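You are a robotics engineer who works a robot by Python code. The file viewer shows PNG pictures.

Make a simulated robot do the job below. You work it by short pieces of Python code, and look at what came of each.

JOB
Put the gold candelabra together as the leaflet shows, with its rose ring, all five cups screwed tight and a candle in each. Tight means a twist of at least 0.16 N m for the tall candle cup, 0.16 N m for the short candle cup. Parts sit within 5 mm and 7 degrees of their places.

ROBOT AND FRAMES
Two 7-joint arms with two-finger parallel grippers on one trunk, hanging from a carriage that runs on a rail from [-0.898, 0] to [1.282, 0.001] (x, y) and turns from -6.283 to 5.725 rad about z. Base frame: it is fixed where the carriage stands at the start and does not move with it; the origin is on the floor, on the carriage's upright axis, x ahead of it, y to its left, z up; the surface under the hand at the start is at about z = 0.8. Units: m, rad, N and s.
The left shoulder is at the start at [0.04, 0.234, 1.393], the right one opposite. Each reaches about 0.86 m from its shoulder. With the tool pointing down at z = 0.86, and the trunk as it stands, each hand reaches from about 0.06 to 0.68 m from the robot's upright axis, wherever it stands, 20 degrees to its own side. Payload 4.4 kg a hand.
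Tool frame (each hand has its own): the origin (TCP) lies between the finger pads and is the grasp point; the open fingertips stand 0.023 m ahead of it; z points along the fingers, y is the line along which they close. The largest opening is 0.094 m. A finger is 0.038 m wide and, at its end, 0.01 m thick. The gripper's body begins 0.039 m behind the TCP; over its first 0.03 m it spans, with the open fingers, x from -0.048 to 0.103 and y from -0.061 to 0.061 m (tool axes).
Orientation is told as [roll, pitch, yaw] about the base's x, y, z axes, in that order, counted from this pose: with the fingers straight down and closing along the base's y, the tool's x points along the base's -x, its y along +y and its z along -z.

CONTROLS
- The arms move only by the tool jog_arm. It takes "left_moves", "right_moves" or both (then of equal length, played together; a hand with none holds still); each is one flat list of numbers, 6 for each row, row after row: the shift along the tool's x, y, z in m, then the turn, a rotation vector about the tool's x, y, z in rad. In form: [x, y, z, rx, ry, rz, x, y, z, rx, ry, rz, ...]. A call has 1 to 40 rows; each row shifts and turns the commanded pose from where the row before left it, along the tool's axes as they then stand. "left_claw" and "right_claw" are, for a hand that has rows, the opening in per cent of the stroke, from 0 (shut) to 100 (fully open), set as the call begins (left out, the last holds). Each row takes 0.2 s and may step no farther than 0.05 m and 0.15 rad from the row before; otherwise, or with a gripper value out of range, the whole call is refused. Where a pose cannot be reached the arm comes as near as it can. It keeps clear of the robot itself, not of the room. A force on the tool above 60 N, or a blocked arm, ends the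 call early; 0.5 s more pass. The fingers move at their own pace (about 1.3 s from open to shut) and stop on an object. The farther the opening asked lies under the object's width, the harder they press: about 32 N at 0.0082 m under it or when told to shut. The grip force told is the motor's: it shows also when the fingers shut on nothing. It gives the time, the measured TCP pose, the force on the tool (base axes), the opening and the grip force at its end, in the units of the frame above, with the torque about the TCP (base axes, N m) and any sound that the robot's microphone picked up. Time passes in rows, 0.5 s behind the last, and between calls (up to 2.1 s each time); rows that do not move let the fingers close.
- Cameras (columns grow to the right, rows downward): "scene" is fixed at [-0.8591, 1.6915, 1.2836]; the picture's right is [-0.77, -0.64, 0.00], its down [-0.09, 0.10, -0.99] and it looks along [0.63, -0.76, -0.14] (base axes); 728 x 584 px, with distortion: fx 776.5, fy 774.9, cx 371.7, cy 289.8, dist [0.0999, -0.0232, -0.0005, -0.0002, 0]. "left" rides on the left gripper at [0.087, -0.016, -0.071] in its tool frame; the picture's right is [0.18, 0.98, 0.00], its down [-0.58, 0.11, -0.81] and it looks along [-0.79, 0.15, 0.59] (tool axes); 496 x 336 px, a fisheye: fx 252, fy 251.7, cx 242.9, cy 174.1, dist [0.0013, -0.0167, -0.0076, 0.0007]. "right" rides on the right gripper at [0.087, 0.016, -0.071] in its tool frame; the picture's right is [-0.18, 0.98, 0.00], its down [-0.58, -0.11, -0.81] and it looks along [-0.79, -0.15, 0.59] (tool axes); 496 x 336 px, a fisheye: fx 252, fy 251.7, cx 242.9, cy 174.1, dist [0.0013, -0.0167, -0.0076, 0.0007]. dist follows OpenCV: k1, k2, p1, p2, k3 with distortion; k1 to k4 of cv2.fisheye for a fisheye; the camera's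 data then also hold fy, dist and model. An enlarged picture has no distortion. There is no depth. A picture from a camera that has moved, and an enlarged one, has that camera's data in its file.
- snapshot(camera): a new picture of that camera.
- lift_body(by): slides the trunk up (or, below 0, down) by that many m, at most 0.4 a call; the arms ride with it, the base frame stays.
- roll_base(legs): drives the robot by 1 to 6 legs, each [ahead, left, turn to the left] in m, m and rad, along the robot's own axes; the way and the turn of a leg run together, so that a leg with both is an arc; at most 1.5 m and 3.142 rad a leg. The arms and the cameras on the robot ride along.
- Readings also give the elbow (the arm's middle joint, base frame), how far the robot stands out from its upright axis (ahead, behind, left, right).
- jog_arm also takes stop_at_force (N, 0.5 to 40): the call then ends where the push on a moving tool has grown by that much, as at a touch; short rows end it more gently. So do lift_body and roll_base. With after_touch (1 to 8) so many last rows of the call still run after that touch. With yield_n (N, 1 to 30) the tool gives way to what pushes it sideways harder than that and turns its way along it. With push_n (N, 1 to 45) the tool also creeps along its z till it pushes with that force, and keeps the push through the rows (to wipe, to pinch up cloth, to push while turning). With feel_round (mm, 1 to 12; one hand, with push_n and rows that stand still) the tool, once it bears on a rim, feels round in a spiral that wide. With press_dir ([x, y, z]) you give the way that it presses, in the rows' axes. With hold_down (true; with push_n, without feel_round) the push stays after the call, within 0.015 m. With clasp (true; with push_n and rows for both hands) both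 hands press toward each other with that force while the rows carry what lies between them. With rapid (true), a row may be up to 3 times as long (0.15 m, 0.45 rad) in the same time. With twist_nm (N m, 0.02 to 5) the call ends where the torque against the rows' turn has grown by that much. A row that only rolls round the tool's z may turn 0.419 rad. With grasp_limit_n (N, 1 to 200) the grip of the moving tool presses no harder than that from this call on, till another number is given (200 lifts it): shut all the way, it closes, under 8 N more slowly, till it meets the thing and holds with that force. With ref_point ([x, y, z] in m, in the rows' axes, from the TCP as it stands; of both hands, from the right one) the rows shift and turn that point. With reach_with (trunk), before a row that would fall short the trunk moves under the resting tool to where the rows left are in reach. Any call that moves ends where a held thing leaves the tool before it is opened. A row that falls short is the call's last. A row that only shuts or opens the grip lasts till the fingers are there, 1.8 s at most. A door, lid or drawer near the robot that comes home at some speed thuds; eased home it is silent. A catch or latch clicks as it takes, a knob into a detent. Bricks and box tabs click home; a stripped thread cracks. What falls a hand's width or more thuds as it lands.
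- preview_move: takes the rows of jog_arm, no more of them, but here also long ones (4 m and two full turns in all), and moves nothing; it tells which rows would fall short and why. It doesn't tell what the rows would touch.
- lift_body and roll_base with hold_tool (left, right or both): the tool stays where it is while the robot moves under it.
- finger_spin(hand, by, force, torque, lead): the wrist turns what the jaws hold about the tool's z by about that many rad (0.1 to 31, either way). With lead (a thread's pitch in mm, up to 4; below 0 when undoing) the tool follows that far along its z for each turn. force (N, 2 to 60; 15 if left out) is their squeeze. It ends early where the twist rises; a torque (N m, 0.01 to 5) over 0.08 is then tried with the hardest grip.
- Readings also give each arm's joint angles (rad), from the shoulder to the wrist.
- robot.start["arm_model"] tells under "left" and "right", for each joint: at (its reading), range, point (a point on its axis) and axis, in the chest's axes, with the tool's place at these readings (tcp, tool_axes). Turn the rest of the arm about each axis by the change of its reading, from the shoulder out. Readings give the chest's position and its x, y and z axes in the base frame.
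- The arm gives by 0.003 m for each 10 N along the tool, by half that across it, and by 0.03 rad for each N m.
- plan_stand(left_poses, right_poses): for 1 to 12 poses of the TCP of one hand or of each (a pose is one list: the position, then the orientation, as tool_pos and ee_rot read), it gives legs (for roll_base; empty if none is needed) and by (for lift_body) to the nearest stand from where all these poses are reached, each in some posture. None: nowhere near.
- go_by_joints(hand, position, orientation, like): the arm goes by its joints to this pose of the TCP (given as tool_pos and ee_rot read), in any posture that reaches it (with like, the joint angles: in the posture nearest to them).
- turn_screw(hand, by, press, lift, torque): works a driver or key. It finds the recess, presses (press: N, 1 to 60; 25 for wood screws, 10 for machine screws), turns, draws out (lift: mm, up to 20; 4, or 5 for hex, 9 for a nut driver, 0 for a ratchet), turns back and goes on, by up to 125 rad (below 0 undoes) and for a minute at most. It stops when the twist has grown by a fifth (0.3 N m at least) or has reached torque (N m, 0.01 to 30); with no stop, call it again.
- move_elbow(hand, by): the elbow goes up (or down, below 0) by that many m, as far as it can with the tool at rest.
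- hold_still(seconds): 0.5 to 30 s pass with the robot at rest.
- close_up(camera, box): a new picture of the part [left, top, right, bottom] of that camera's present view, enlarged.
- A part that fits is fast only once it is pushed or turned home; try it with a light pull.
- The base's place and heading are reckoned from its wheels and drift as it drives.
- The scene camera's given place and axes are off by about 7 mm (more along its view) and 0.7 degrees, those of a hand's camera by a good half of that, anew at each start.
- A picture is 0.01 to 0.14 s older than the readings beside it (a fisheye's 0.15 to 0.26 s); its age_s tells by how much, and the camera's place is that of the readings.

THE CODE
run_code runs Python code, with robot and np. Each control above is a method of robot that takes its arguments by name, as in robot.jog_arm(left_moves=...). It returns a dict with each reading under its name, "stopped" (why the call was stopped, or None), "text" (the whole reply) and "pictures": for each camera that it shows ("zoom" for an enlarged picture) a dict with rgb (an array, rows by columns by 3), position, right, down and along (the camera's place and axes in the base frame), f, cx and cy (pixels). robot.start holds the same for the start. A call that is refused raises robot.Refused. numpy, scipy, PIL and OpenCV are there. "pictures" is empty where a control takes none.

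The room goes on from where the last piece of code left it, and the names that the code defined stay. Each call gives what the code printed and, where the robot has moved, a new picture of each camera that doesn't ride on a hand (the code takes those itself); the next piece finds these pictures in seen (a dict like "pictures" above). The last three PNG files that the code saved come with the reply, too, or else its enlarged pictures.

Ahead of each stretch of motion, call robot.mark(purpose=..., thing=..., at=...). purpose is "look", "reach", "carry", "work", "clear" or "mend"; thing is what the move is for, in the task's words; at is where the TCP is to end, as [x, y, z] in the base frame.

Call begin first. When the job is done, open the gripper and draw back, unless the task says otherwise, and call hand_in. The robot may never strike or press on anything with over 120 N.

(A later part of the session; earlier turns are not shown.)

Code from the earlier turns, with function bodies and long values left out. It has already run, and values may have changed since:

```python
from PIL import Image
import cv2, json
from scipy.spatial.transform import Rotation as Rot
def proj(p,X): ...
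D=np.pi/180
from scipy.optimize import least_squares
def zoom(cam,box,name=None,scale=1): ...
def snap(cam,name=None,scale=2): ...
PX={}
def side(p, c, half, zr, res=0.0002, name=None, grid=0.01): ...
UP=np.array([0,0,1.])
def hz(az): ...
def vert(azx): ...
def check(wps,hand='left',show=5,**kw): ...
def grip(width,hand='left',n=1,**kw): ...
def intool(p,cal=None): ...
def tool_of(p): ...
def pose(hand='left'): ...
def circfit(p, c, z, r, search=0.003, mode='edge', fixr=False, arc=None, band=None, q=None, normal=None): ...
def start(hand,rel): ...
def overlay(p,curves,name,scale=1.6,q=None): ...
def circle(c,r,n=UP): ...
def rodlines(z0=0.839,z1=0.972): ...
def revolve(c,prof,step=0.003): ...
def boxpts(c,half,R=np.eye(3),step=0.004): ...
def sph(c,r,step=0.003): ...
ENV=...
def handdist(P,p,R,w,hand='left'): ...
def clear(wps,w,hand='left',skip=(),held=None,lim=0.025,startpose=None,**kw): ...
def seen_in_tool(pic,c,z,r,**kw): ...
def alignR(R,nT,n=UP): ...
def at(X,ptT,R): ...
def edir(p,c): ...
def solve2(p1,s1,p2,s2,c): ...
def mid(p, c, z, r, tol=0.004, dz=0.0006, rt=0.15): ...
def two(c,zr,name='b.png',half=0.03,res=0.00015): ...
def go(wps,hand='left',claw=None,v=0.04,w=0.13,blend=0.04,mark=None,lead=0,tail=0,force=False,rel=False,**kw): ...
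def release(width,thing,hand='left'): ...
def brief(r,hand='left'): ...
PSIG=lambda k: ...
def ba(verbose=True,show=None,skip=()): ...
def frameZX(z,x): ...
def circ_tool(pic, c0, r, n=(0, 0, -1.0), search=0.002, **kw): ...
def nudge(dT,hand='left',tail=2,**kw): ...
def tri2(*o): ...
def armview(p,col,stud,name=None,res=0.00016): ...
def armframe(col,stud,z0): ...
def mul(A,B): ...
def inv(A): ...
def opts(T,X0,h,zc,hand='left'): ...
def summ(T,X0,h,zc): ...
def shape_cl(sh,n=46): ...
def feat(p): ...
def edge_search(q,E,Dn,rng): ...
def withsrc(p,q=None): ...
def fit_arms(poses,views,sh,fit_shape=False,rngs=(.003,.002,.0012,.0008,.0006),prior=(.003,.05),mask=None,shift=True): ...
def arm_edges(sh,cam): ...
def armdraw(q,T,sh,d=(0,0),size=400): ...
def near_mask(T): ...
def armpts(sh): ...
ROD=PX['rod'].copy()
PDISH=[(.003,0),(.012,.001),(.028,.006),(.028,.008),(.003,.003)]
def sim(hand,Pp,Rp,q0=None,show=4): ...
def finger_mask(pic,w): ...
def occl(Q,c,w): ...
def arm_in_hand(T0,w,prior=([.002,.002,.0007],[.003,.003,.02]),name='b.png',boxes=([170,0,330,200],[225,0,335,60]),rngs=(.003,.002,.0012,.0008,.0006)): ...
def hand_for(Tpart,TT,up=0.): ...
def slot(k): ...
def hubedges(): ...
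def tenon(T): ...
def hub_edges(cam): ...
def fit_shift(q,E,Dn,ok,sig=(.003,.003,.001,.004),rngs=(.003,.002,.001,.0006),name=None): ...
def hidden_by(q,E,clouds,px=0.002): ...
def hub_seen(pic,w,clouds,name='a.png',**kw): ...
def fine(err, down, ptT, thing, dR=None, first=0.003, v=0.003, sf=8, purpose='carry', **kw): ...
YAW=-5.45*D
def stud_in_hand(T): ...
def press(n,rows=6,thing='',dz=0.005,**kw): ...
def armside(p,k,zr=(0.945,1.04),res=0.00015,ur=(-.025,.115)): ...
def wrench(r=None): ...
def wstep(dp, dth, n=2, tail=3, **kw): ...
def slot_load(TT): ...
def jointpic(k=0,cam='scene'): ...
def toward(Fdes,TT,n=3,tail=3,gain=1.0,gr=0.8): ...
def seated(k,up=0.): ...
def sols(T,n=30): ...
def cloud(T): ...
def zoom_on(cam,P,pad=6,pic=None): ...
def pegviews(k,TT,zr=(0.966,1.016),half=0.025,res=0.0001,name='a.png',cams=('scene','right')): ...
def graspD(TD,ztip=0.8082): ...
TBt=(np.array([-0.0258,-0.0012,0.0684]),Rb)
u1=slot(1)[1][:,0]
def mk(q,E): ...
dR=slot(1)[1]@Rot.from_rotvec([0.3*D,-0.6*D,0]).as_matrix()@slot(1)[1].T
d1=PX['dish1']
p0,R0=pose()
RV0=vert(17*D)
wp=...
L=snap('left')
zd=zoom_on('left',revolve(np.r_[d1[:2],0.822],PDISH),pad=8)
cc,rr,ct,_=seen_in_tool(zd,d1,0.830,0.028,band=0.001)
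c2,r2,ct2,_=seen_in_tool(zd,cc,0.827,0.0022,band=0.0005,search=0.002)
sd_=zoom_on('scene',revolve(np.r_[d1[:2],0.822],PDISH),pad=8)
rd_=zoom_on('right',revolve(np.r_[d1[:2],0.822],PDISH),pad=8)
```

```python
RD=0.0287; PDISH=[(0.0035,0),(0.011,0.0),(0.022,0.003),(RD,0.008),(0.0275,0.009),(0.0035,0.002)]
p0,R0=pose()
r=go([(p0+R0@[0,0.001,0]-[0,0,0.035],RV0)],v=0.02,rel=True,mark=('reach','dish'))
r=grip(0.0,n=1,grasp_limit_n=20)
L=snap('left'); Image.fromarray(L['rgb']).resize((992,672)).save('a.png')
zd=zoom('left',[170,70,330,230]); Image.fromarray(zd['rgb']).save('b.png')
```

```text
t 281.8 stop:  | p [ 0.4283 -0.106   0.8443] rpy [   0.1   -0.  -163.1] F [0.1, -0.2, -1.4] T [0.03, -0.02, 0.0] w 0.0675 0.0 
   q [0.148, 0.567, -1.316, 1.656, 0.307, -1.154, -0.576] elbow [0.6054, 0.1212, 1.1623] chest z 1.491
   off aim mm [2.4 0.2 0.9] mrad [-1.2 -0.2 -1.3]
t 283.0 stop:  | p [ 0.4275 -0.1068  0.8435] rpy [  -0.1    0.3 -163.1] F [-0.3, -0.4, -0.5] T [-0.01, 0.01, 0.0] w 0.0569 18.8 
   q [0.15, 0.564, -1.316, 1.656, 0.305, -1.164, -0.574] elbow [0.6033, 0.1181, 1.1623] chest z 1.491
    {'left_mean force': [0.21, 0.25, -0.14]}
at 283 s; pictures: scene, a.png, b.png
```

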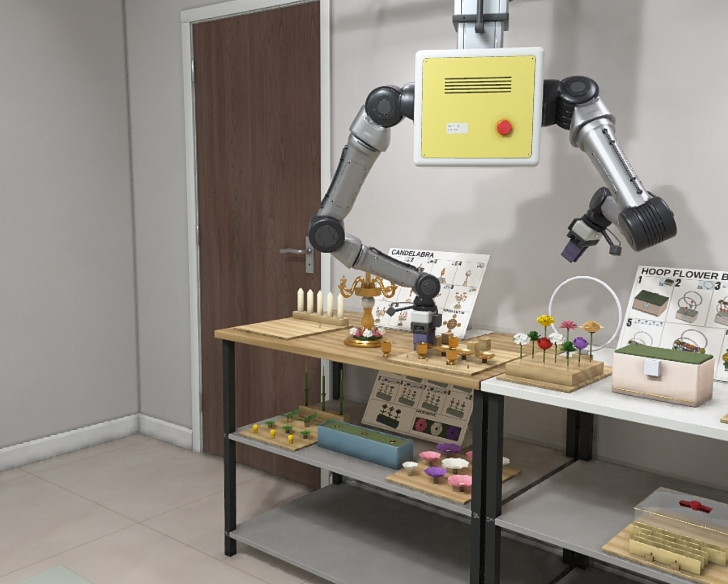

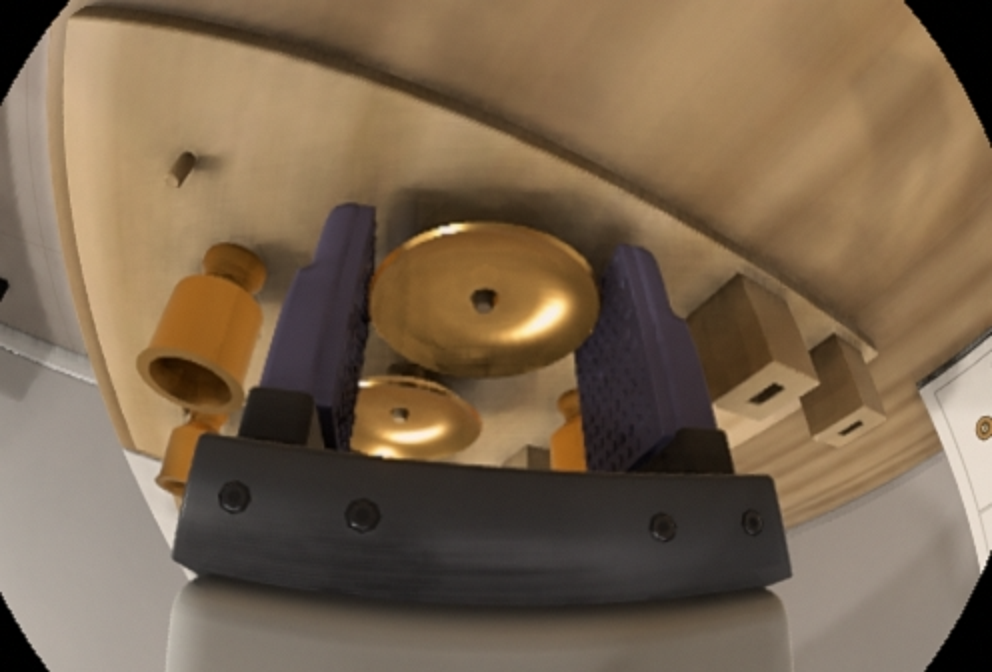

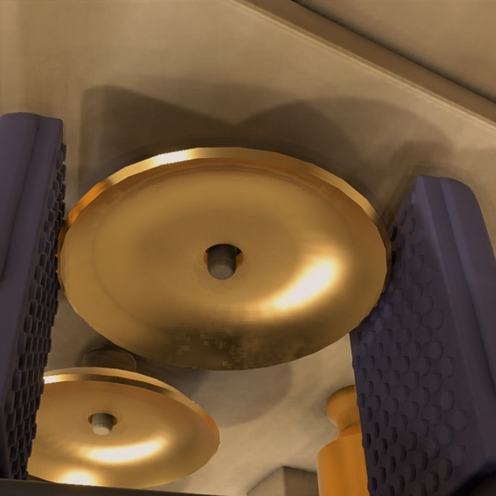

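```python
def zoom_c(cam,c,half,zr):
    s0=snap(cam); e=edir(s0,c); P=np.array([np.r_[c[:2],z]+s*half*e for z in zr for s in(-1,1)]); return zoom_on(cam,P,2,s0)
STUD={}; ims=[]
for k in range(4):
    c=np.r_[ROD[:2],0.999]+0.111*hz(YAW+k*np.pi/2); qs=[zoom_c(cam,c,0.04,(0.97,1.03)) for cam in ('scene','right')]
    m=[mid(q_,c,0.9995,0.0028,tol=0.004,dz=0.002,rt=0.2) for q_ in qs]; m2=[mid(q_,c,0.9895,0.011,tol=0.004,dz=0.001,rt=0.06) for q_ in qs]
    STUD[k]=c+solve2(qs[0],m[0][0],qs[1],m[1][0],c); print(k,m,m2,STUD[k],np.linalg.norm(STUD[k][:2]-ROD[:2]))
    ims.append(np.vstack([side(q_,STUD[k],0.017,(0.975,1.015),res=0.0001,grid=0.005) for q_ in qs]))
Image.fromarray(np.hstack(ims)).save('a.png')
cD=circ_tool(zd,np.array([-0.001,0,0.012]),RD); print(cD)
```

```text
0 [(np.float64(0.00027), np.float64(0.00271)), (np.float64(0.00062), np.float64(0.00224))] [(np.float64(0.00012), np.float64(0.01072)), (np.float64(0.0001), np.float64(0.01077))] [ 0.7772 -0.1473  0.999 ] 0.11122945427116539
1 [(np.float64(-0.0004), np.float64(0.00276)), (np.float64(-0.0037), np.float64(0.00321))] [(np.float64(-0.00048), np.float64(0.01084)), (np.float64(-0.00048), np.float64(0.01042))] [ 0.6749 -0.0226  0.999 ] 0.11390115222600554
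2 [(np.float64(-0.00235), np.float64(0.00224)), (np.float64(0.0002), np.float64(0.00224))] [(np.float64(-5e-05), np.float64(0.01087)), (np.float64(-0.0011), np.float64(0.01047))] [ 0.5586 -0.1251  0.999 ] 0.10851252629551454
3 [(np.float64(-0.00245), np.float64(0.00281)), (np.float64(-0.00038), np.float64(0.00279))] [(np.float64(-0.00148), np.float64(0.01074)), (np.float64(-0.00023), np.float64(0.01082))] [ 0.6587 -0.2461  0.999 ] 0.110200944379198
[-0.0025 -0.      0.0123]
at 283 s; pictures: a.png
```

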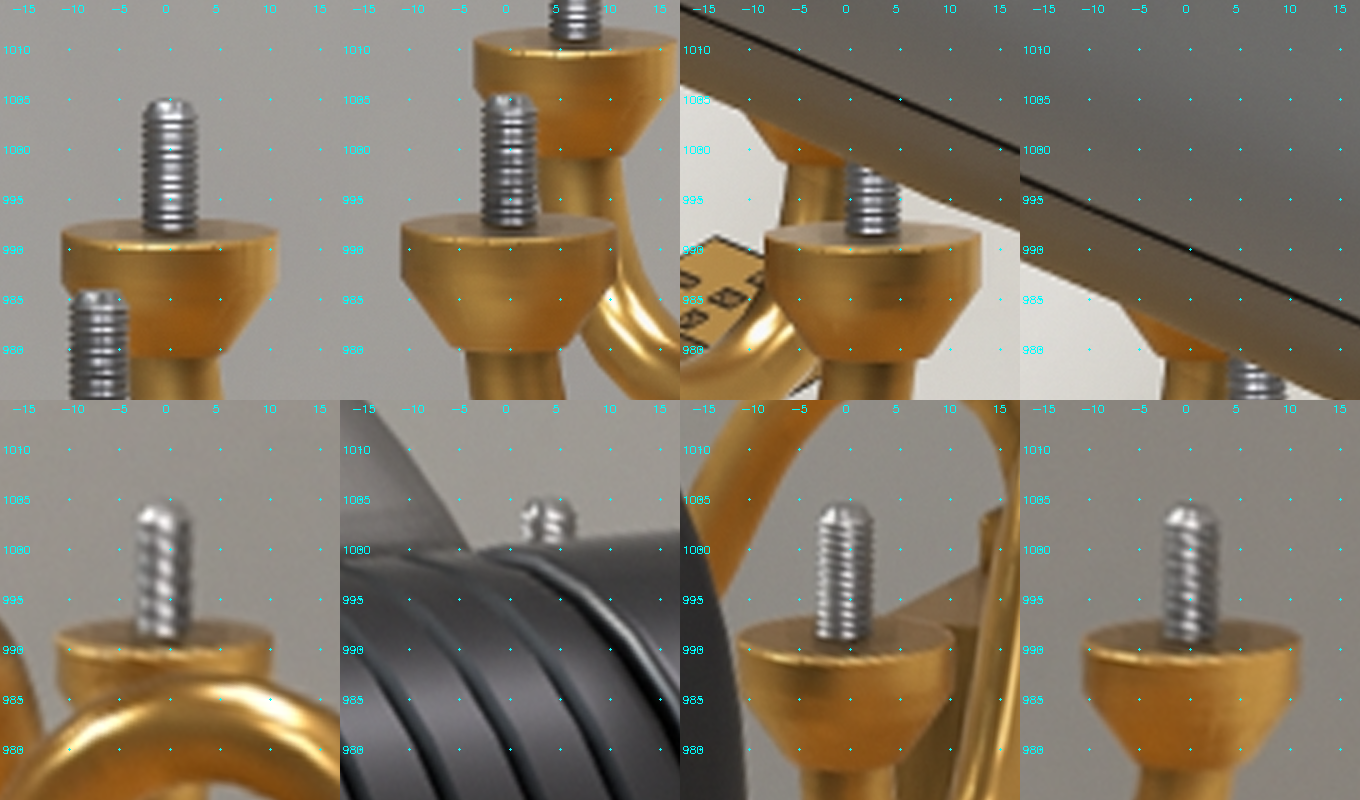

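```python
STUD={k:np.r_[ROD[:2],1.005]+0.111*hz(YAW+k*np.pi/2) for k in range(4)}
def rev_edges(c,prof,cam,rims=(),n=14):
    # outline points of an upright round thing, and level circles
    d=np.r_[(c-cam)[:2],0]; dist=np.linalg.norm(d); d/=dist; e=np.array([d[1],-d[0],0]); E=[];Dn=[]
    for (r0,z0),(r1,z1) in prof:
        for t in np.linspace(.1,.9,n):
            r=r0+(r1-r0)*t; z=z0+(z1-z0)*t; s=(r1-r0)/(z1-z0)*(cam[2]-c[2]-z)/dist
            if abs(s)>0.95: continue
            for sg in(-1,1):
                a=sg*np.sqrt(1-s*s)*e-s*d; E.append(c+r*a+z*UP); T=(r1-r0)*a+(z1-z0)*UP; Dn.append(T/np.linalg.norm(T))
    for r,z,a0,a1 in rims:
        for th in np.linspace(a0*D,a1*D,40):
            E.append(c+r*(np.cos(th)*e+np.sin(th)*d)+z*UP); Dn.append(-np.sin(th)*e+np.cos(th)*d)
    return np.array(E),np.array(Dn),e
def fit2(q,E,Dn,e,ok=None,rngs=(.003,.0015,.0008,.0005),sig=(.003,.002)):
    if ok is not None: E=E[ok]; Dn=Dn[ok]
    x=np.zeros(2); sig=np.array(sig); mv=lambda x:E+x[0]*e+x[1]*UP
    for rng in rngs:
        U,n,wt,sc=edge_search(q,mv(x),Dn,rng)
        def res(x):
            r=((proj(q,mv(x))-U)*n).sum(1)/np.maximum(sc*.0002,.6); return np.r_[wt*np.sign(r)*np.sqrt(2*np.log1p(r*r/2)),x/sig]
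        x=least_squares(res,x,x_scale=sig).x
    return x,mv(x)
def toside(q,c,P,half,zr,res):
    d=c[:2]-q['position'][:2]; d/=np.linalg.norm(d); n=np.r_[d,0]; e=np.array([d[1],-d[0],0]); V=P-q['position']; X=q['position']+V*(((c-q['position'])@n)/(V@n))[:,None]
    return np.stack([((X-c)@e+half)/res-.5,(zr[1]-X[:,2])/res-.5],1)
def dots(im,uv,col):
    for x in uv: cv2.circle(im,(int(x[0]*16),int(x[1]*16)),12,col,-1,cv2.LINE_AA,4)
def dish_vs_stud(k,cT,w,name='a.png',half=0.036,zr=(0.976,1.03),res=0.00011):
    Hn=pose(); cd=Hn[0]+Hn[1]@cT; c=STUD[k]; A=[];b=[];ims=[]
    for cam in ('scene','right'):
        p_=zoom_c(cam,c,0.045,(0.965,1.04)); q=withsrc(p_); vis=lambda E:~occl((E-Hn[0])@Hn[1],(q['position']-Hn[0])@Hn[1],w)
        E,Dn,e=rev_edges(c,[((.0028,-.012),(.0028,-.0015)),((.0108,-.0175),(.0108,-.0135))],q['position'],rims=[(.0021,0,30,150)]); xs,Es=fit2(q,E,Dn,e,vis(E),rngs=(.0015,.001,.0006))
        E,Dn,e=rev_edges(cd,[((.022,-.005),(RD,0))],q['position'],rims=[(RD-.0004,.0005,-12,192)]); xd,Ed=fit2(q,E,Dn,e,vis(E))
        rel=(cd-c)@e+xd[0]-xs[0]; A.append(e[:2]); b.append(rel); print(cam,'stud',np.round(xs*1000,2),'dish',np.round(xd*1000,2),'rel',round(rel*1000,2),'gap',round((cd[2]-.008+xd[1]-c[2]-xs[1])*1000,1))
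        im=side(p_,c,half,zr,res=res,grid=0.005); dots(im,toside(q,c,Es,half,zr,res),(0,255,0)); dots(im,toside(q,c,Ed,half,zr,res),(255,0,255)); ims.append(im)
    Image.fromarray(np.hstack(ims)).save(name); err=np.linalg.solve(A,b); print('err mm',np.round(err*1000,2),'by readings',np.round((cd-c)*1000,1)); return err
ENV.pop('dish1'); heldd=revolve(np.array([0,0,-0.008]),PDISH)*[1,1,-1]+cD
p0,R0=pose(); Ph=at(STUD[0]+[0,0,0.013],cD,RV0)
wp=[(p0+[0,0,0.08],RV0),(np.array([0.46,-0.085,1.075]),RV0),(np.array([0.68,-0.045,1.095]),RV0),(Ph+[-0.005,0.01,0.04],RV0),(Ph,RV0)]
clear(wp,0.057,held=heldd,lim=0.04); check(wp,show=0)
```

```text
clear(mm) of 80: {'held/armA': (2.5, '', 79), 'held/dish2': (7.7, '', 0), 'cup1': (17.4, 'f-', 1), 'dish2': (18.1, 'f-', 0), 'table': (21.3, '', 0), 'armA': (21.6, 'f+', 79), 'tall': (24.3, 'f+', 60), 'blk1': (25.8, 'f+', 0), 'held/tall': (31.4, '', 64), 'held/cup1': (32.9, '', 3), 'cup2': (37.8, 'f+', 0)}
forearm clearance (0.065, 'armD', 0)
18 every row is in reach
at 283 s; pictures: scene
```

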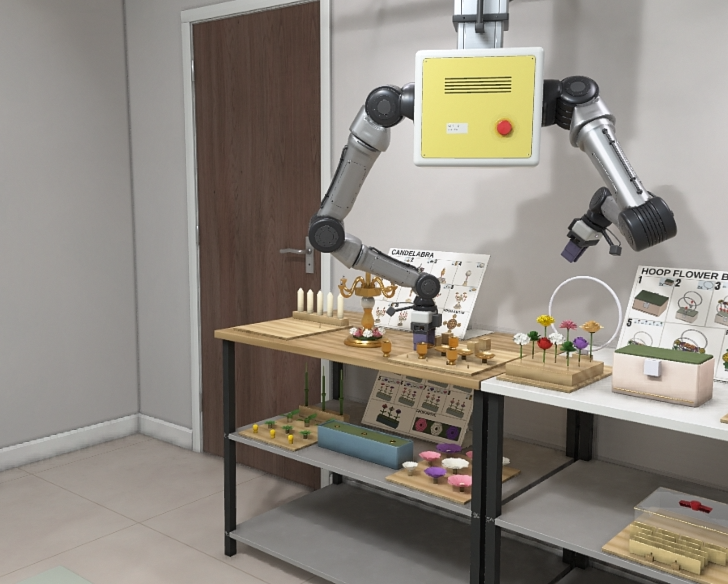

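```python
Ph=at(STUD[0]+[0,0,0.014],cD,RV0); wp[-1]=(Ph,RV0)
r=go(wp,mark=('carry','dish'),tail=2)
zd=zoom('left',[170,70,330,230]); cD=circ_tool(zd,cD,RD); print(cD); Image.fromarray(zd['rgb']).save('b.png')
err=dish_vs_stud(0,cD,0.057)
```

```text
t 287.1 stop:  | p [ 0.7808 -0.1475  1.0319] rpy [  -0.2    0.4 -163.1] F [-0.5, 0.8, -1.1] T [-0.03, -0.03, 0.02] w 0.0569 18.5 
   q [0.461, 1.091, -0.967, 1.669, 1.061, -1.208, -1.272] elbow [0.7514, 0.1519, 1.3246] chest z 1.491
    {'left_mean force': [0.3, -0.13, -0.37]}
   off aim mm [ 1.3 -1.5  0.6] mrad [ 4.7 -5.6 -1.5]
[-0.0044  0.0009  0.0134]
scene stud [ 0.27 -0.  ] dish [-2.36 -0.38] rel -0.61 gap 5.1
right stud [ 0.13 -0.99] dish [-2.88  0.17] rel -0.2 gap 6.6
err mm [0.55 0.3 ] by readings [-0.1 -2.9 13.4]
at 287 s; pictures: scene, b.png, a.png
```

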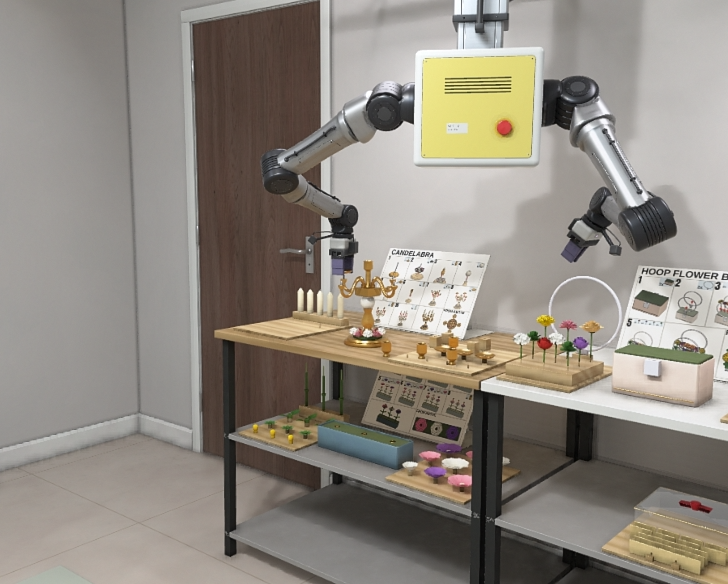

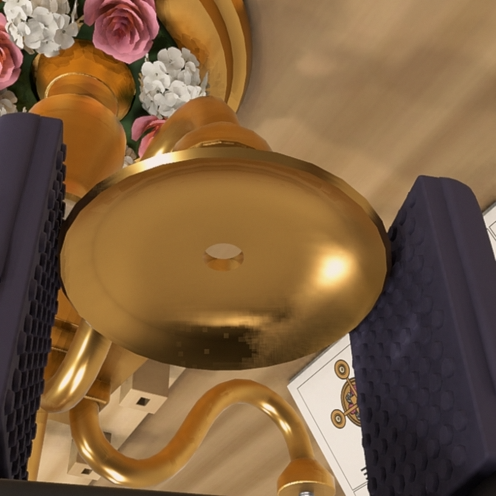

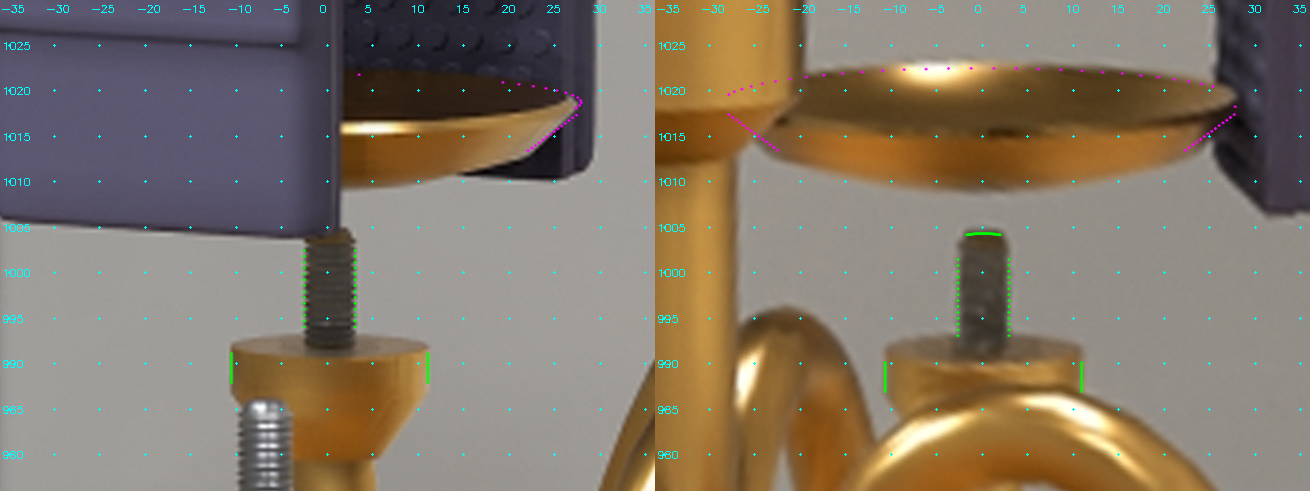

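```python
r=fine(np.array([0.00065,0.0004]),0.0215,cD,'dish',first=0.002,v=0.004,sf=3.5,tail=1)
zd=zoom('left',[170,70,330,230]); Image.fromarray(zd['rgb']).save('b.png')
two(STUD[0],(0.976,1.03),name='a.png',half=0.036,res=0.00011);
```

```text
t 289.6 stop: stopped in row 9 (left hand): the force on the tool changed by as much as was asked; the commanded pose now lies on the row's line, as far along as the tool got | p [ 0.7787 -0.1475  1.011 ] rpy [  -0.1    0.4 -163.1] F [-0.6, 0.4, 2.6] T [0.01, 0.03, -0.02] w 0.0569 18.7 
   q [0.449, 1.061, -0.977, 1.623, 1.042, -1.178, -1.286] elbow [0.7482, 0.1449, 1.3155] chest z 1.4909
   off aim mm [-1.5  0.4  0.7] mrad [ 1.9 -3.5 -0.7]
at 290 s; pictures: scene, b.png, a.png
```

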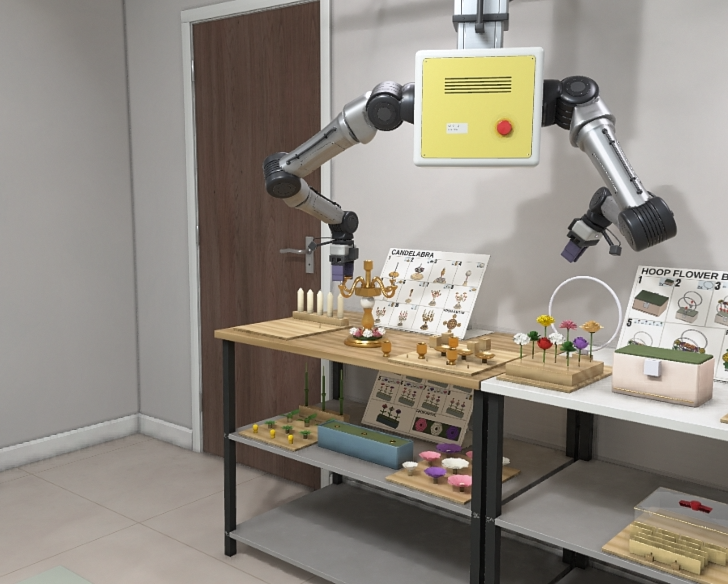

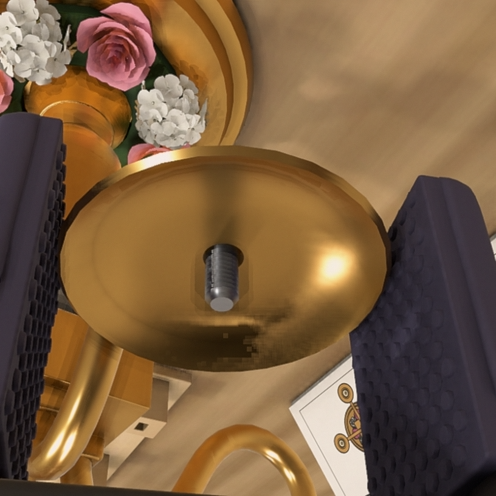

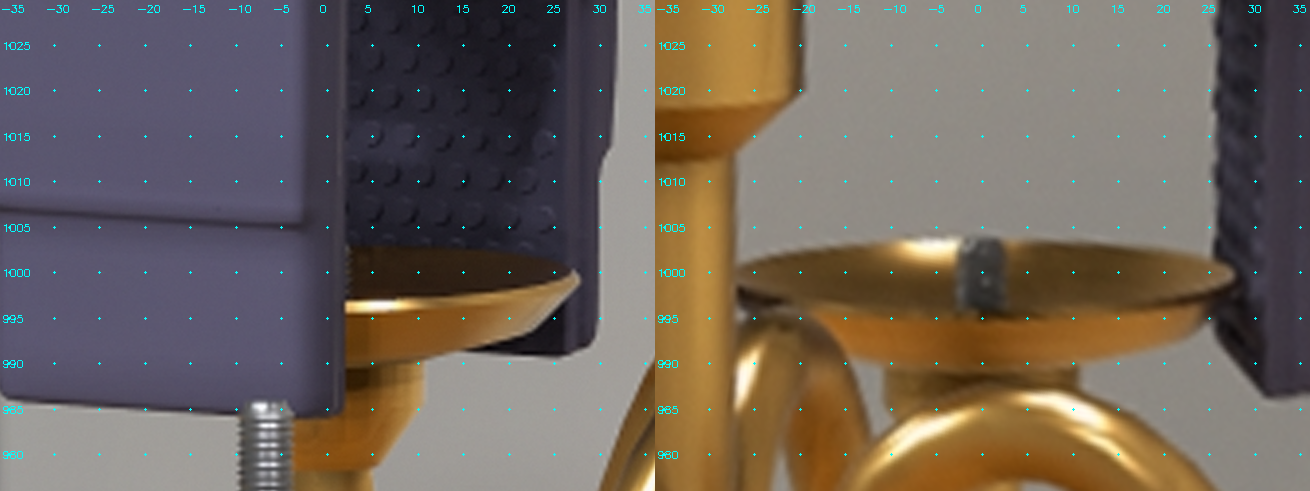

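```python
def dishcloud(k): return revolve(np.r_[STUD[k][:2],0.992],PDISH)
ENV['pan0']=dishcloud(0)
d2=PX['dish2']; p0,R0=pose(); WD=0.066
wp=[(p0+[0,0,0.06],RV0),(np.array([0.68,-0.04,1.095]),RV0),(np.array([0.42,-0.09,1.06]),RV0),(np.r_[d2[:2],0.93],RV0),(np.r_[d2[:2],0.878],RV0)]
clear(wp,WD,lim=0.03); clear([(np.r_[d2[:2],0.843],RV0)],WD,startpose=wp[-1]); check(wp+[(np.r_[d2[:2],0.843],RV0)],show=0)
release(WD,'dish')
r=go(wp,mark=('reach','dish'),tail=2)
def see_dish(d):
    zd=zoom_on('left',revolve(np.r_[d[:2],0.822],PDISH),pad=8); p,R=tool_of(zd); c0=R.T@(np.r_[d[:2],0.8305]-p)
    cc,rr,_=circfit(zd,c0,c0[2],0.0283,q=intool(zd),normal=R.T@UP,band=0.0006,search=0.004); print('dish in tool',np.round(cc,4),round(rr,4),'by map',np.round(c0,4))
    im=zd['rgb'].copy(); th=np.linspace(0,6.28,60); dots(im,proj(intool(zd),cc+rr*np.stack([np.cos(th),np.sin(th),0*th],1)),(0,255,0)); Image.fromarray(im).save('b.png'); return cc
cc=see_dish(d2)
```

```text
clear(mm) of 84: {'pan0': (3.1, 'f-', 0), 'cup2': (13.4, 'f+', 83), 'cup1': (15.4, 'f-', 83), 'armA': (20.7, 'f-', 0), 'tall': (24.2, 'f+', 22), 'dish2': (25.5, 'f-', 83)}
clear(mm) of 8: {'dish2': (5.0, 'f-', 5), 'cup2': (9.0, 'f+', 5), 'cup1': (13.1, 'f-', 5), 'dish3': (19.0, 'f-', 5), 'table': (21.0, '', 7)}
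forearm clearance (0.105, 'tall', 0)
20 every row is in reach
t 290.1 stop:  | p [ 0.7799 -0.1469  1.0101] rpy [  -0.2    0.4 -163.1] F [-0.1, -0.7, -0.3] T [0.01, -0.03, -0.01] w 0.0656 0.1 
   q [0.449, 1.059, -0.977, 1.62, 1.042, -1.176, -1.286] elbow [0.7483, 0.1482, 1.3122] chest z 1.4909
    {'left_mean force': [-0.29, -0.11, 0.61]}
t 294.4 stop:  | p [ 0.3611 -0.1072  0.8793] rpy [   0.1   -0.1 -163.1] F [0.5, -0.5, -0.3] T [-0.02, -0.04, 0.03] w 0.0656 0.1 
   q [0.11, 0.489, -1.339, 1.777, 0.222, -1.326, -0.489] elbow [0.5777, 0.118, 1.1487] chest z 1.491
    {'left_mean force': [-0.56, -0.23, -0.44]}
   off aim mm [0.2 0.5 1.3] mrad [-2.5  0.8 -1.5]
dish in tool [-0.0017  0.0003  0.0488] 0.0291 by map [-0.0002  0.0003  0.0488]
at 294 s; pictures: scene, b.png
```

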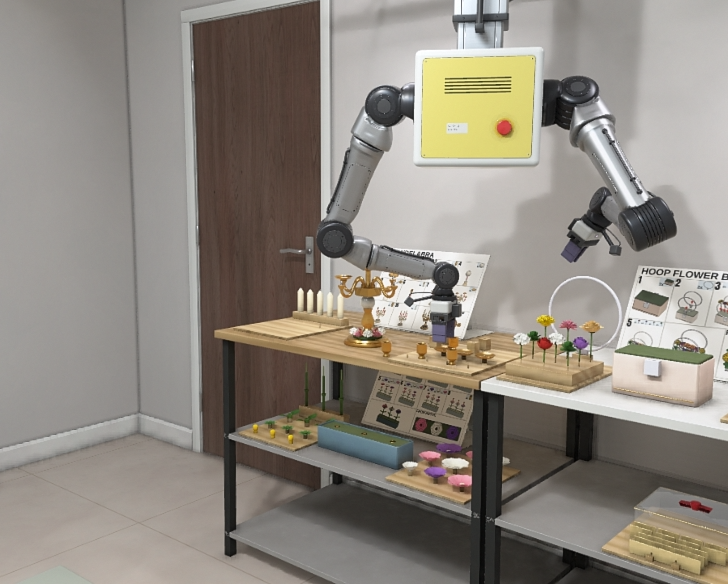

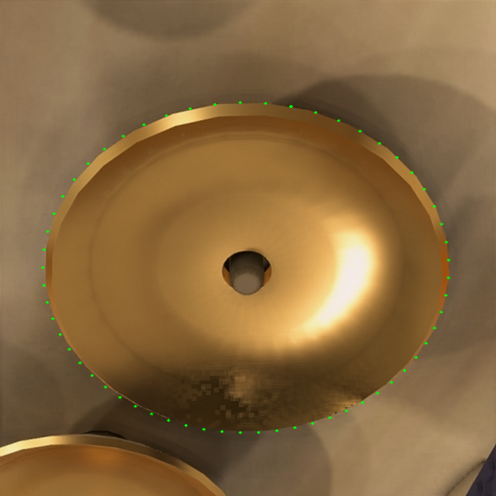

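```python
def take_dish(cc,name):
    p0,R0=pose(); go([(p0+R0@[cc[0]+0.0017,cc[1]-0.0003,0]-[0,0,cc[2]-0.0135],RV0)],v=0.02,rel=True,mark=('reach','dish')); r=grip(0.0,n=1,grasp_limit_n=20); ENV.pop(name)
    zd=zoom('left',[170,70,330,230]); c=circ_tool(zd,np.array([-0.002,0,0.0125]),RD); print('in hand',c); assert 0.055<r['left_gripper_width']<0.059; return c
cD=take_dish(cc,'dish2'); cD[1]=0
p0,R0=pose(); Ph=at(STUD[3]+[0,0,0.014],cD,RV0)
wp=[(p0+[0,0,0.08],RV0),(np.array([0.41,-0.14,1.06]),RV0),(np.array([0.56,-0.225,1.085]),RV0),(Ph+[-0.01,-0.003,0.04],RV0),(Ph,RV0)]
clear(wp,0.057,held=heldd,lim=0.03); check(wp+[(Ph-[0,0,0.02],RV0)],show=0)
```

```text
t 295.3 stop:  | p [ 0.3599 -0.1082  0.8443] rpy [   0.1   -0.1 -163. ] F [-0.3, 0.5, -0.9] T [0.04, 0.01, -0.03] w 0.0656 0.1 
   q [0.106, 0.45, -1.344, 1.642, 0.215, -1.232, -0.504] elbow [0.5616, 0.1108, 1.1426] chest z 1.491
   off aim mm [-1.2 -1.   0.3] mrad [-2.5  1.5 -0.1]
t 296.3 stop:  | p [ 0.36   -0.1082  0.8442] rpy [   0.1   -0.1 -163. ] F [-0.9, 0.4, 0.4] T [0.0, 0.01, 0.0] w 0.0567 18.5 
   q [0.106, 0.45, -1.344, 1.644, 0.215, -1.232, -0.504] elbow [0.5654, 0.1082, 1.147] chest z 1.4909
    {'left_mean force': [-0.05, 0.28, 0.3]}
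in hand [-0.0013 -0.0002  0.0136]
clear(mm) of 69: {'held/armC': (4.8, '', 68), 'held/dish3': (6.4, '', 0), 'cup2': (13.3, 'f+', 1), 'cup1': (16.1, 'f-', 0), 'dish3': (16.6, 'f-', 2), 'armC': (17.3, 'f-', 68), 'table': (22.1, '', 0), 'held/cup2': (27.4, '', 3)}
forearm clearance (0.089, 'tall', 16)
16 every row is in reach
at 296 s; pictures: scene, 937_zoom.png
```

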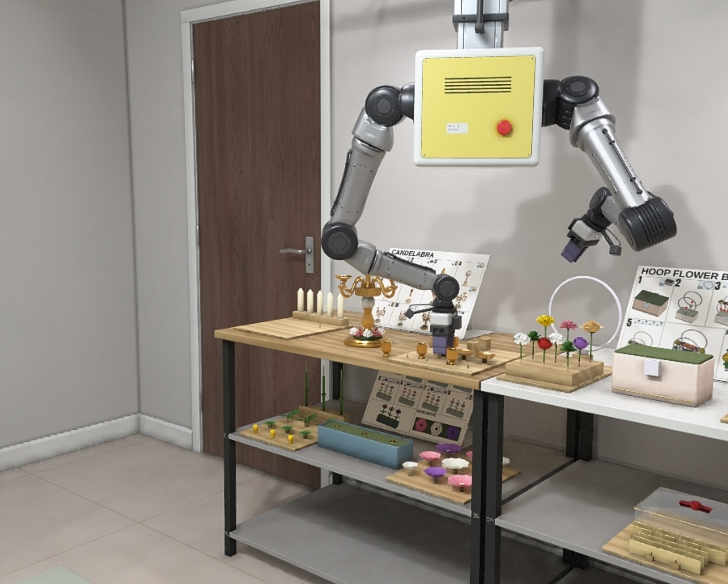

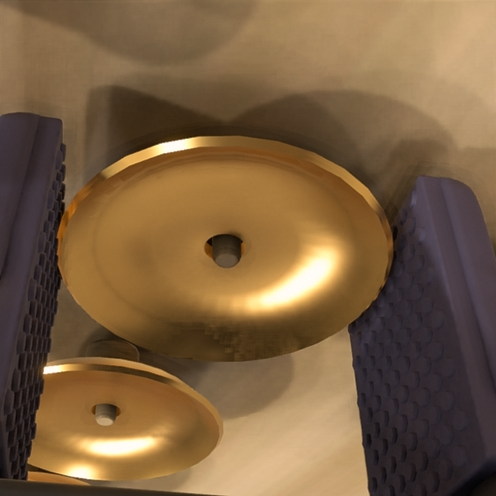

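```python
clear([(Ph-[0,0,0.02],RV0)],0.064,startpose=(Ph,RV0))
r=go(wp,mark=('carry','dish'),tail=2)
zd=zoom('left',[170,70,330,230]); Image.fromarray(zd['rgb']).save('b.png')
err=dish_vs_stud(3,cD,0.057)
```

```text
clear(mm) of 5: {'armC': (3.0, 'f-', 4)}
t 300.1 stop:  | p [ 0.6573 -0.2488  1.0337] rpy [   0.1   -0.1 -163.1] F [0.1, 0.3, -1.2] T [0.02, -0.01, -0.02] w 0.0567 19.0 
   q [0.515, 0.785, -0.967, 1.74, 0.864, -1.449, -1.023] elbow [0.7135, 0.0704, 1.2555] chest z 1.4913
    {'left_mean force': [0.08, -0.35, -0.33]}
   off aim mm [ 0.  -2.5  1.2] mrad [-1.6  1.  -2.3]
scene stud [ 0.08 -1.01] dish [-0.75 -1.85] rel 0.73 gap 6.3
right stud [-0.37 -0.92] dish [-2.85 -1.02] rel 0.04 gap 7.1
err mm [-0.85 -0.1 ] by readings [ 0.  -2.5 15.2]
at 300 s; pictures: scene, b.png, a.png
```

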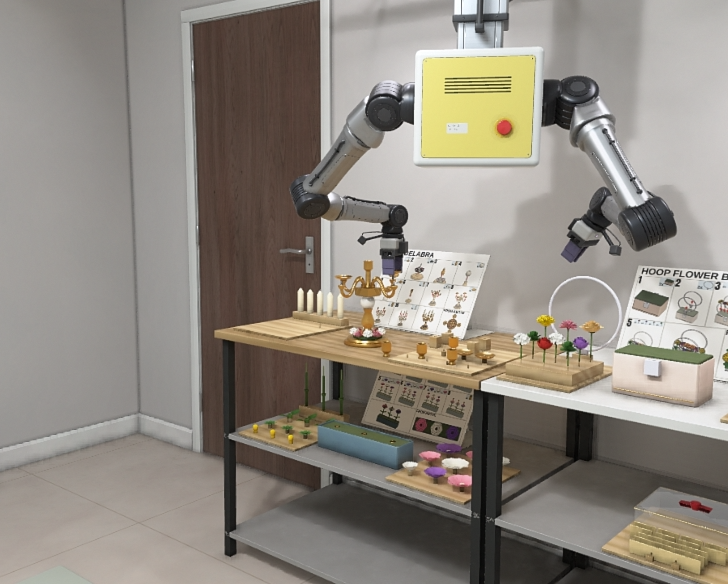

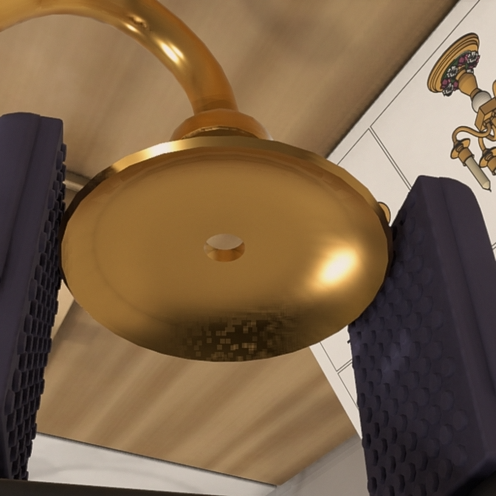

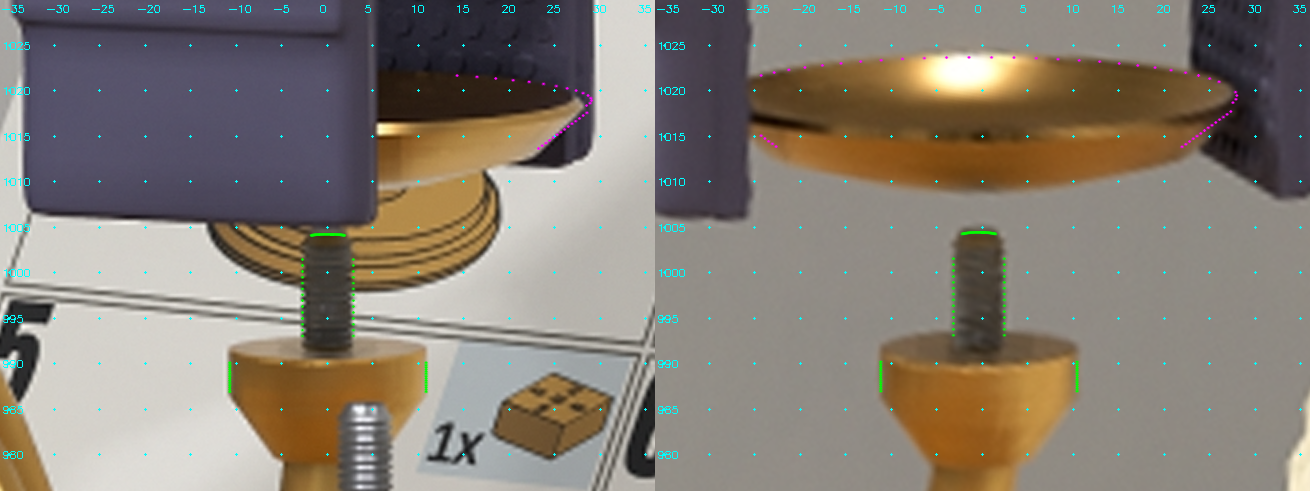

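```python
r=fine(np.array([-0.0004,-0.0002]),0.022,cD,'dish',first=0.002,v=0.004,sf=3.5,tail=1)
zd=zoom('left',[170,70,330,230]); Image.fromarray(zd['rgb']).save('b.png')
two(STUD[3],(0.976,1.03),name='a.png',half=0.036,res=0.00011);
```

```text
t 302.3 stop: stopped in row 9 (left hand): the force on the tool changed by as much as was asked; the commanded pose now lies on the row's line, as far along as the tool got | p [ 0.6579 -0.2477  1.014 ] rpy [   0.    -0.  -162.9] F [-0.1, 0.6, 1.2] T [0.01, 0.01, -0.04] w 0.0567 18.7 
   q [0.501, 0.768, -0.979, 1.693, 0.846, -1.41, -1.04] elbow [0.7113, 0.0726, 1.2499] chest z 1.4913
   off aim mm [0.2 0.9 2.3] mrad [ 0.2 -0.3  2. ]
at 302 s; pictures: scene, b.png, a.png
```

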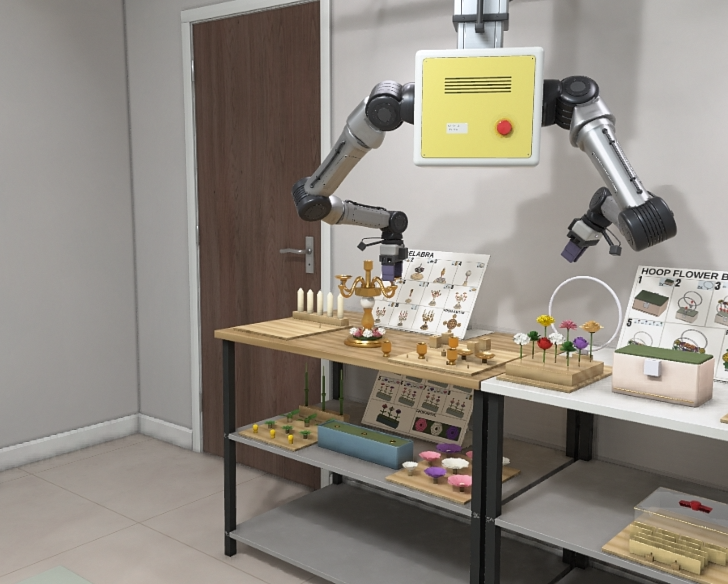

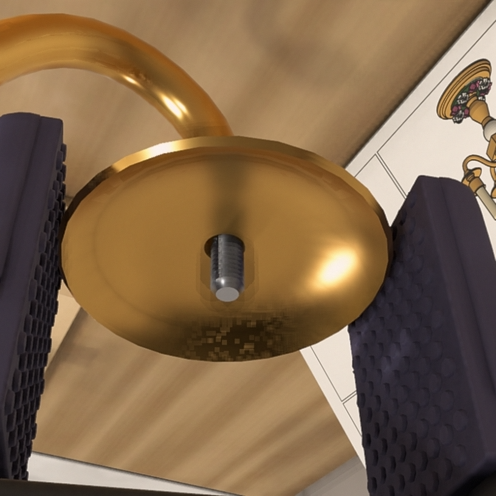

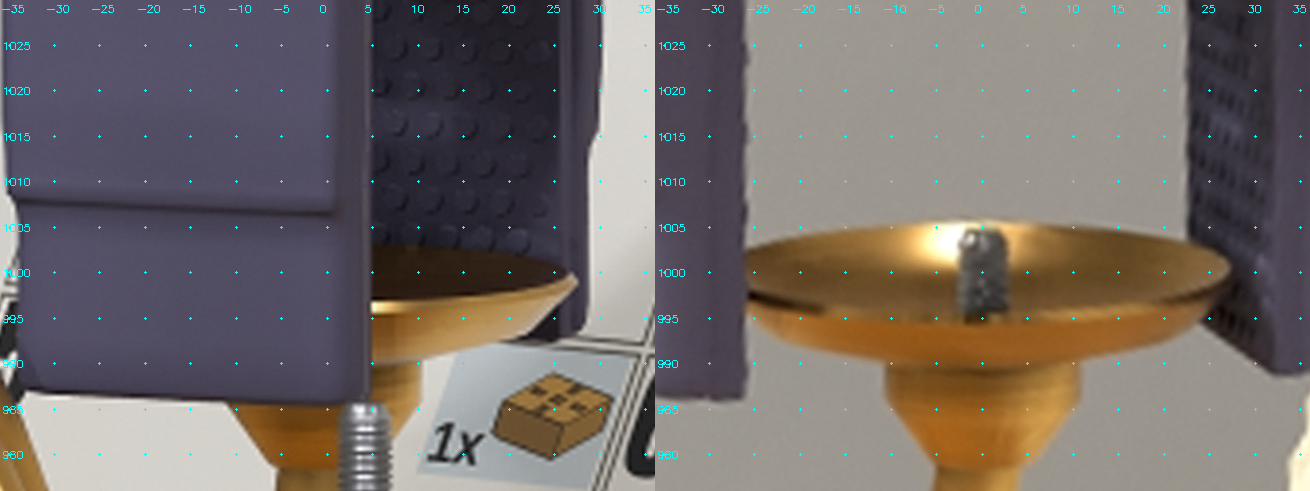

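```python
ENV['pan3']=dishcloud(3); d3=PX['dish3']; p0,R0=pose()
wp=[(p0+[0,0,0.06],RV0),(np.array([0.55,-0.215,1.085]),RV0),(np.array([0.35,-0.13,1.03]),RV0),(np.r_[d3[:2],0.93],RV0),(np.r_[d3[:2],0.878],RV0)]
clear(wp,WD,lim=0.03); clear([(np.r_[d3[:2],0.843],RV0)],WD,startpose=wp[-1]); check(wp+[(np.r_[d3[:2],0.843],RV0)],show=6)
release(0.063,'dish')
r=go(wp,mark=('reach','dish'),tail=2)
cc=see_dish(d3)
```

```text
clear(mm) of 72: {'pan3': (2.8, 'f-', 2), 'armC': (4.0, 'f-', 0), 'cup3': (16.0, 'f-', 71), 'dish3': (25.5, 'f-', 71), 'blk3': (29.8, 'f+', 71)}
clear(mm) of 8: {'dish3': (5.0, 'f-', 5), 'cup3': (11.7, 'f-', 5), 'dish4': (19.4, 'f-', 5), 'table': (21.0, '', 7), 'blk3': (23.1, 'f+', 7)}
0 [ 0.6579 -0.2477  1.014 ] [ 0.5   0.77 -0.98  1.69  0.85 -1.41 -1.03] 0.0 elbow [0.71  0.067 1.248]
6 [ 0.5211 -0.2027  1.0769] [ 0.43  0.73 -1.04  2.14  0.74 -1.67 -0.65] 0.0 elbow [0.693 0.075 1.229]
12 [ 0.3281 -0.1216  0.9903] [ 0.18  0.46 -1.37  2.09  0.27 -1.68 -0.38] 0.0 elbow [0.578 0.09  1.148]
17 [ 0.2949 -0.1089  0.843 ] [ 0.11  0.33 -1.44  1.58  0.16 -1.28 -0.39] 0.0 elbow [0.525 0.087 1.129]
forearm clearance (0.091, 'tall', 0)
17 every row is in reach
t 303.4 stop:  | p [ 0.6578 -0.2476  1.0139] rpy [  -0.    -0.  -162.9] F [0.4, 0.9, 0.3] T [-0.03, 0.0, -0.01] w 0.0656 0.2 
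   q [0.501, 0.768, -0.979, 1.691, 0.846, -1.41, -1.04] elbow [0.7088, 0.067, 1.2474] chest z 1.4913
    {'left_mean force': [-0.12, 0.05, 0.45]}
t 307.1 stop:  | p [ 0.2946 -0.1079  0.879 ] rpy [  -0.2   -0.1 -163.1] F [-0.9, -0.5, 0.7] T [0.02, 0.02, 0.02] w 0.0633 0.0 
   q [0.11, 0.363, -1.433, 1.721, 0.164, -1.379, -0.387] elbow [0.5364, 0.0956, 1.1358] chest z 1.4913
    {'left_mean force': [-0.07, 0.13, -0.74]}
   off aim mm [-0.3  1.1  1. ] mrad [ 3.3  3.7 -1.8]
dish in tool [-0.0032  0.0031  0.0484] 0.0293 by map [0.0001 0.0013 0.0484]
at 307 s; pictures: scene, b.png
```

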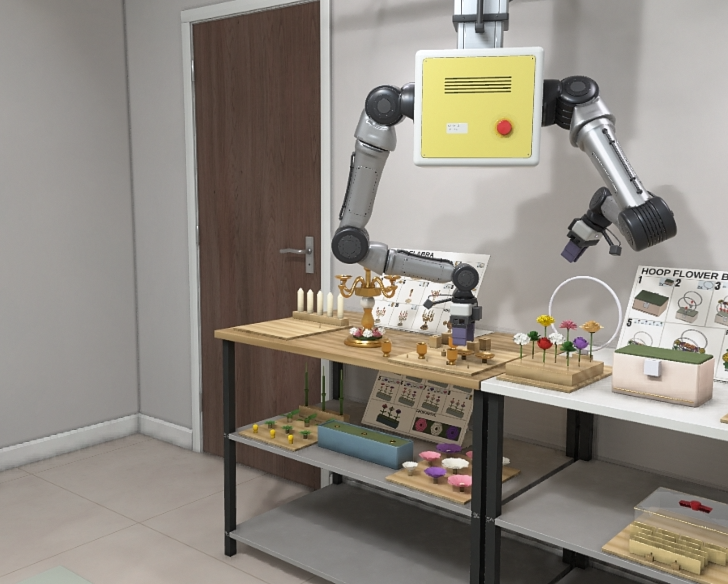

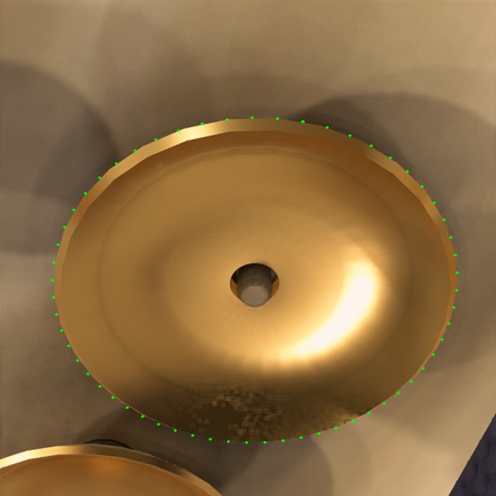

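```python
def take_dish(cc,name):
    p0,R0=pose(); e=p0+R0@[cc[0]+0.0017,cc[1]-0.0003,0]-[0,0,cc[2]-0.0135]
    go([(e+[0,0,0.018],RV0),(e,RV0)],claw=0.0675,v=0.015,blend=0.008,rel=True,mark=('reach','dish')); r=grip(0.0,n=1,grasp_limit_n=20); ENV.pop(name)
    zd=zoom('left',[170,70,330,230]); c=circ_tool(zd,np.array([-0.002,0,0.0125]),RD); print('in hand',c); assert 0.055<r['left_gripper_width']<0.059; return c
cD=take_dish(cc,'dish3'); cD[1]=0
p0,R0=pose(); Ph=at(STUD[1]+[0,0,0.014],cD,RV0)
wp=[(p0+[0,0,0.08],RV0),(np.array([0.40,-0.07,1.05]),RV0),(np.array([0.58,-0.035,1.08]),RV0),(Ph+[-0.01,0,0.04],RV0),(Ph,RV0)]
clear(wp,0.057,held=heldd,lim=0.03); check(wp+[(Ph-[0,0,0.02],RV0)],show=0); clear([(Ph-[0,0,0.02],RV0)],0.064,startpose=(Ph,RV0))
```

```text
t 308.3 stop:  | p [ 0.2937 -0.1109  0.8422] rpy [  -0.1   -0.  -163.1] F [0.6, 0.2, 0.1] T [0.01, -0.04, -0.02] w 0.0676 0.1 
   q [0.108, 0.323, -1.435, 1.578, 0.161, -1.276, -0.403] elbow [0.5261, 0.0861, 1.1324] chest z 1.4913
   off aim mm [-0.3  0.1 -1.8] mrad [ 1.8  1.5 -1.7]
t 309.4 stop:  | p [ 0.2939 -0.1107  0.8422] rpy [  -0.1   -0.  -163.1] F [0.1, -0.7, 0.3] T [-0.03, 0.0, 0.0] w 0.0566 18.7 
   q [0.108, 0.323, -1.435, 1.578, 0.161, -1.276, -0.403] elbow [0.5261, 0.0861, 1.1324] chest z 1.4913
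    {'left_mean force': [0.02, 0.1, 0.08]}
in hand [-0.0005  0.0001  0.0122]
clear(mm) of 73: {'held/armB': (3.4, '', 72), 'held/dish4': (5.8, '', 0), 'dish4': (16.3, 'f-', 2), 'armB': (16.5, 'f+', 72), 'cup3': (17.6, 'f-', 2), 'table': (20.1, '', 0), 'blk3': (26.2, 'f+', 0)}
forearm clearance (0.104, 'tall', 17)
17 every row is in reach
clear(mm) of 5: {'armB': (2.2, 'f+', 4)}
at 309 s; pictures: scene, 990_zoom.png
```

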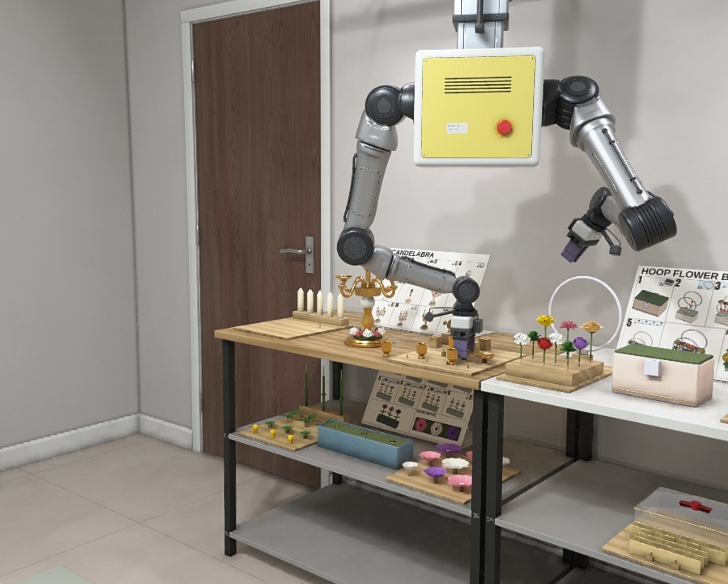

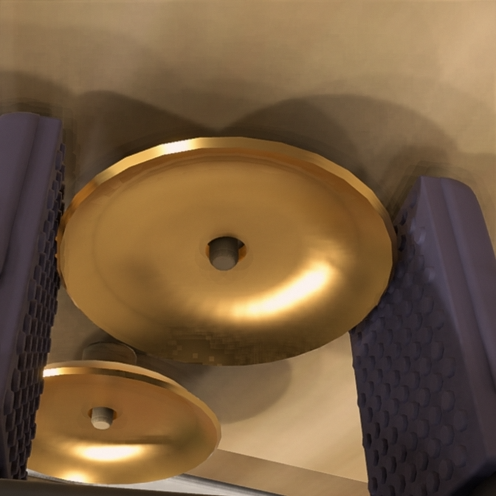

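```python
r=go(wp,mark=('carry','dish'),tail=2)
zd=zoom('left',[170,70,330,230]); Image.fromarray(zd['rgb']).save('b.png')
err=dish_vs_stud(1,cD,0.057)
```

```text
t 313.1 stop:  | p [ 0.6779 -0.0246  1.0307] rpy [   0.4    0.1 -163.1] F [0.6, -0.2, 0.5] T [0.0, -0.02, -0.04] w 0.0566 18.2 
   q [0.215, 1.349, -1.101, 2.093, 0.831, -0.99, -0.895] elbow [0.7544, 0.2255, 1.3884] chest z 1.4913
    {'left_mean force': [-0.14, -0.14, -0.62]}
   off aim mm [ 0.4  1.  -0.6] mrad [-5.6 -3.4 -2.3]
scene stud [-0.32  0.  ] dish [-0.37 -0.27] rel -0.98 gap 5.2
right stud [-0.17 -0.7 ] dish [-0.41 -0.06] rel -0.92 gap 6.1
err mm [0.32 1.11] by readings [ 0.4  0.9 13.4]
at 313 s; pictures: scene, b.png, a.png
```

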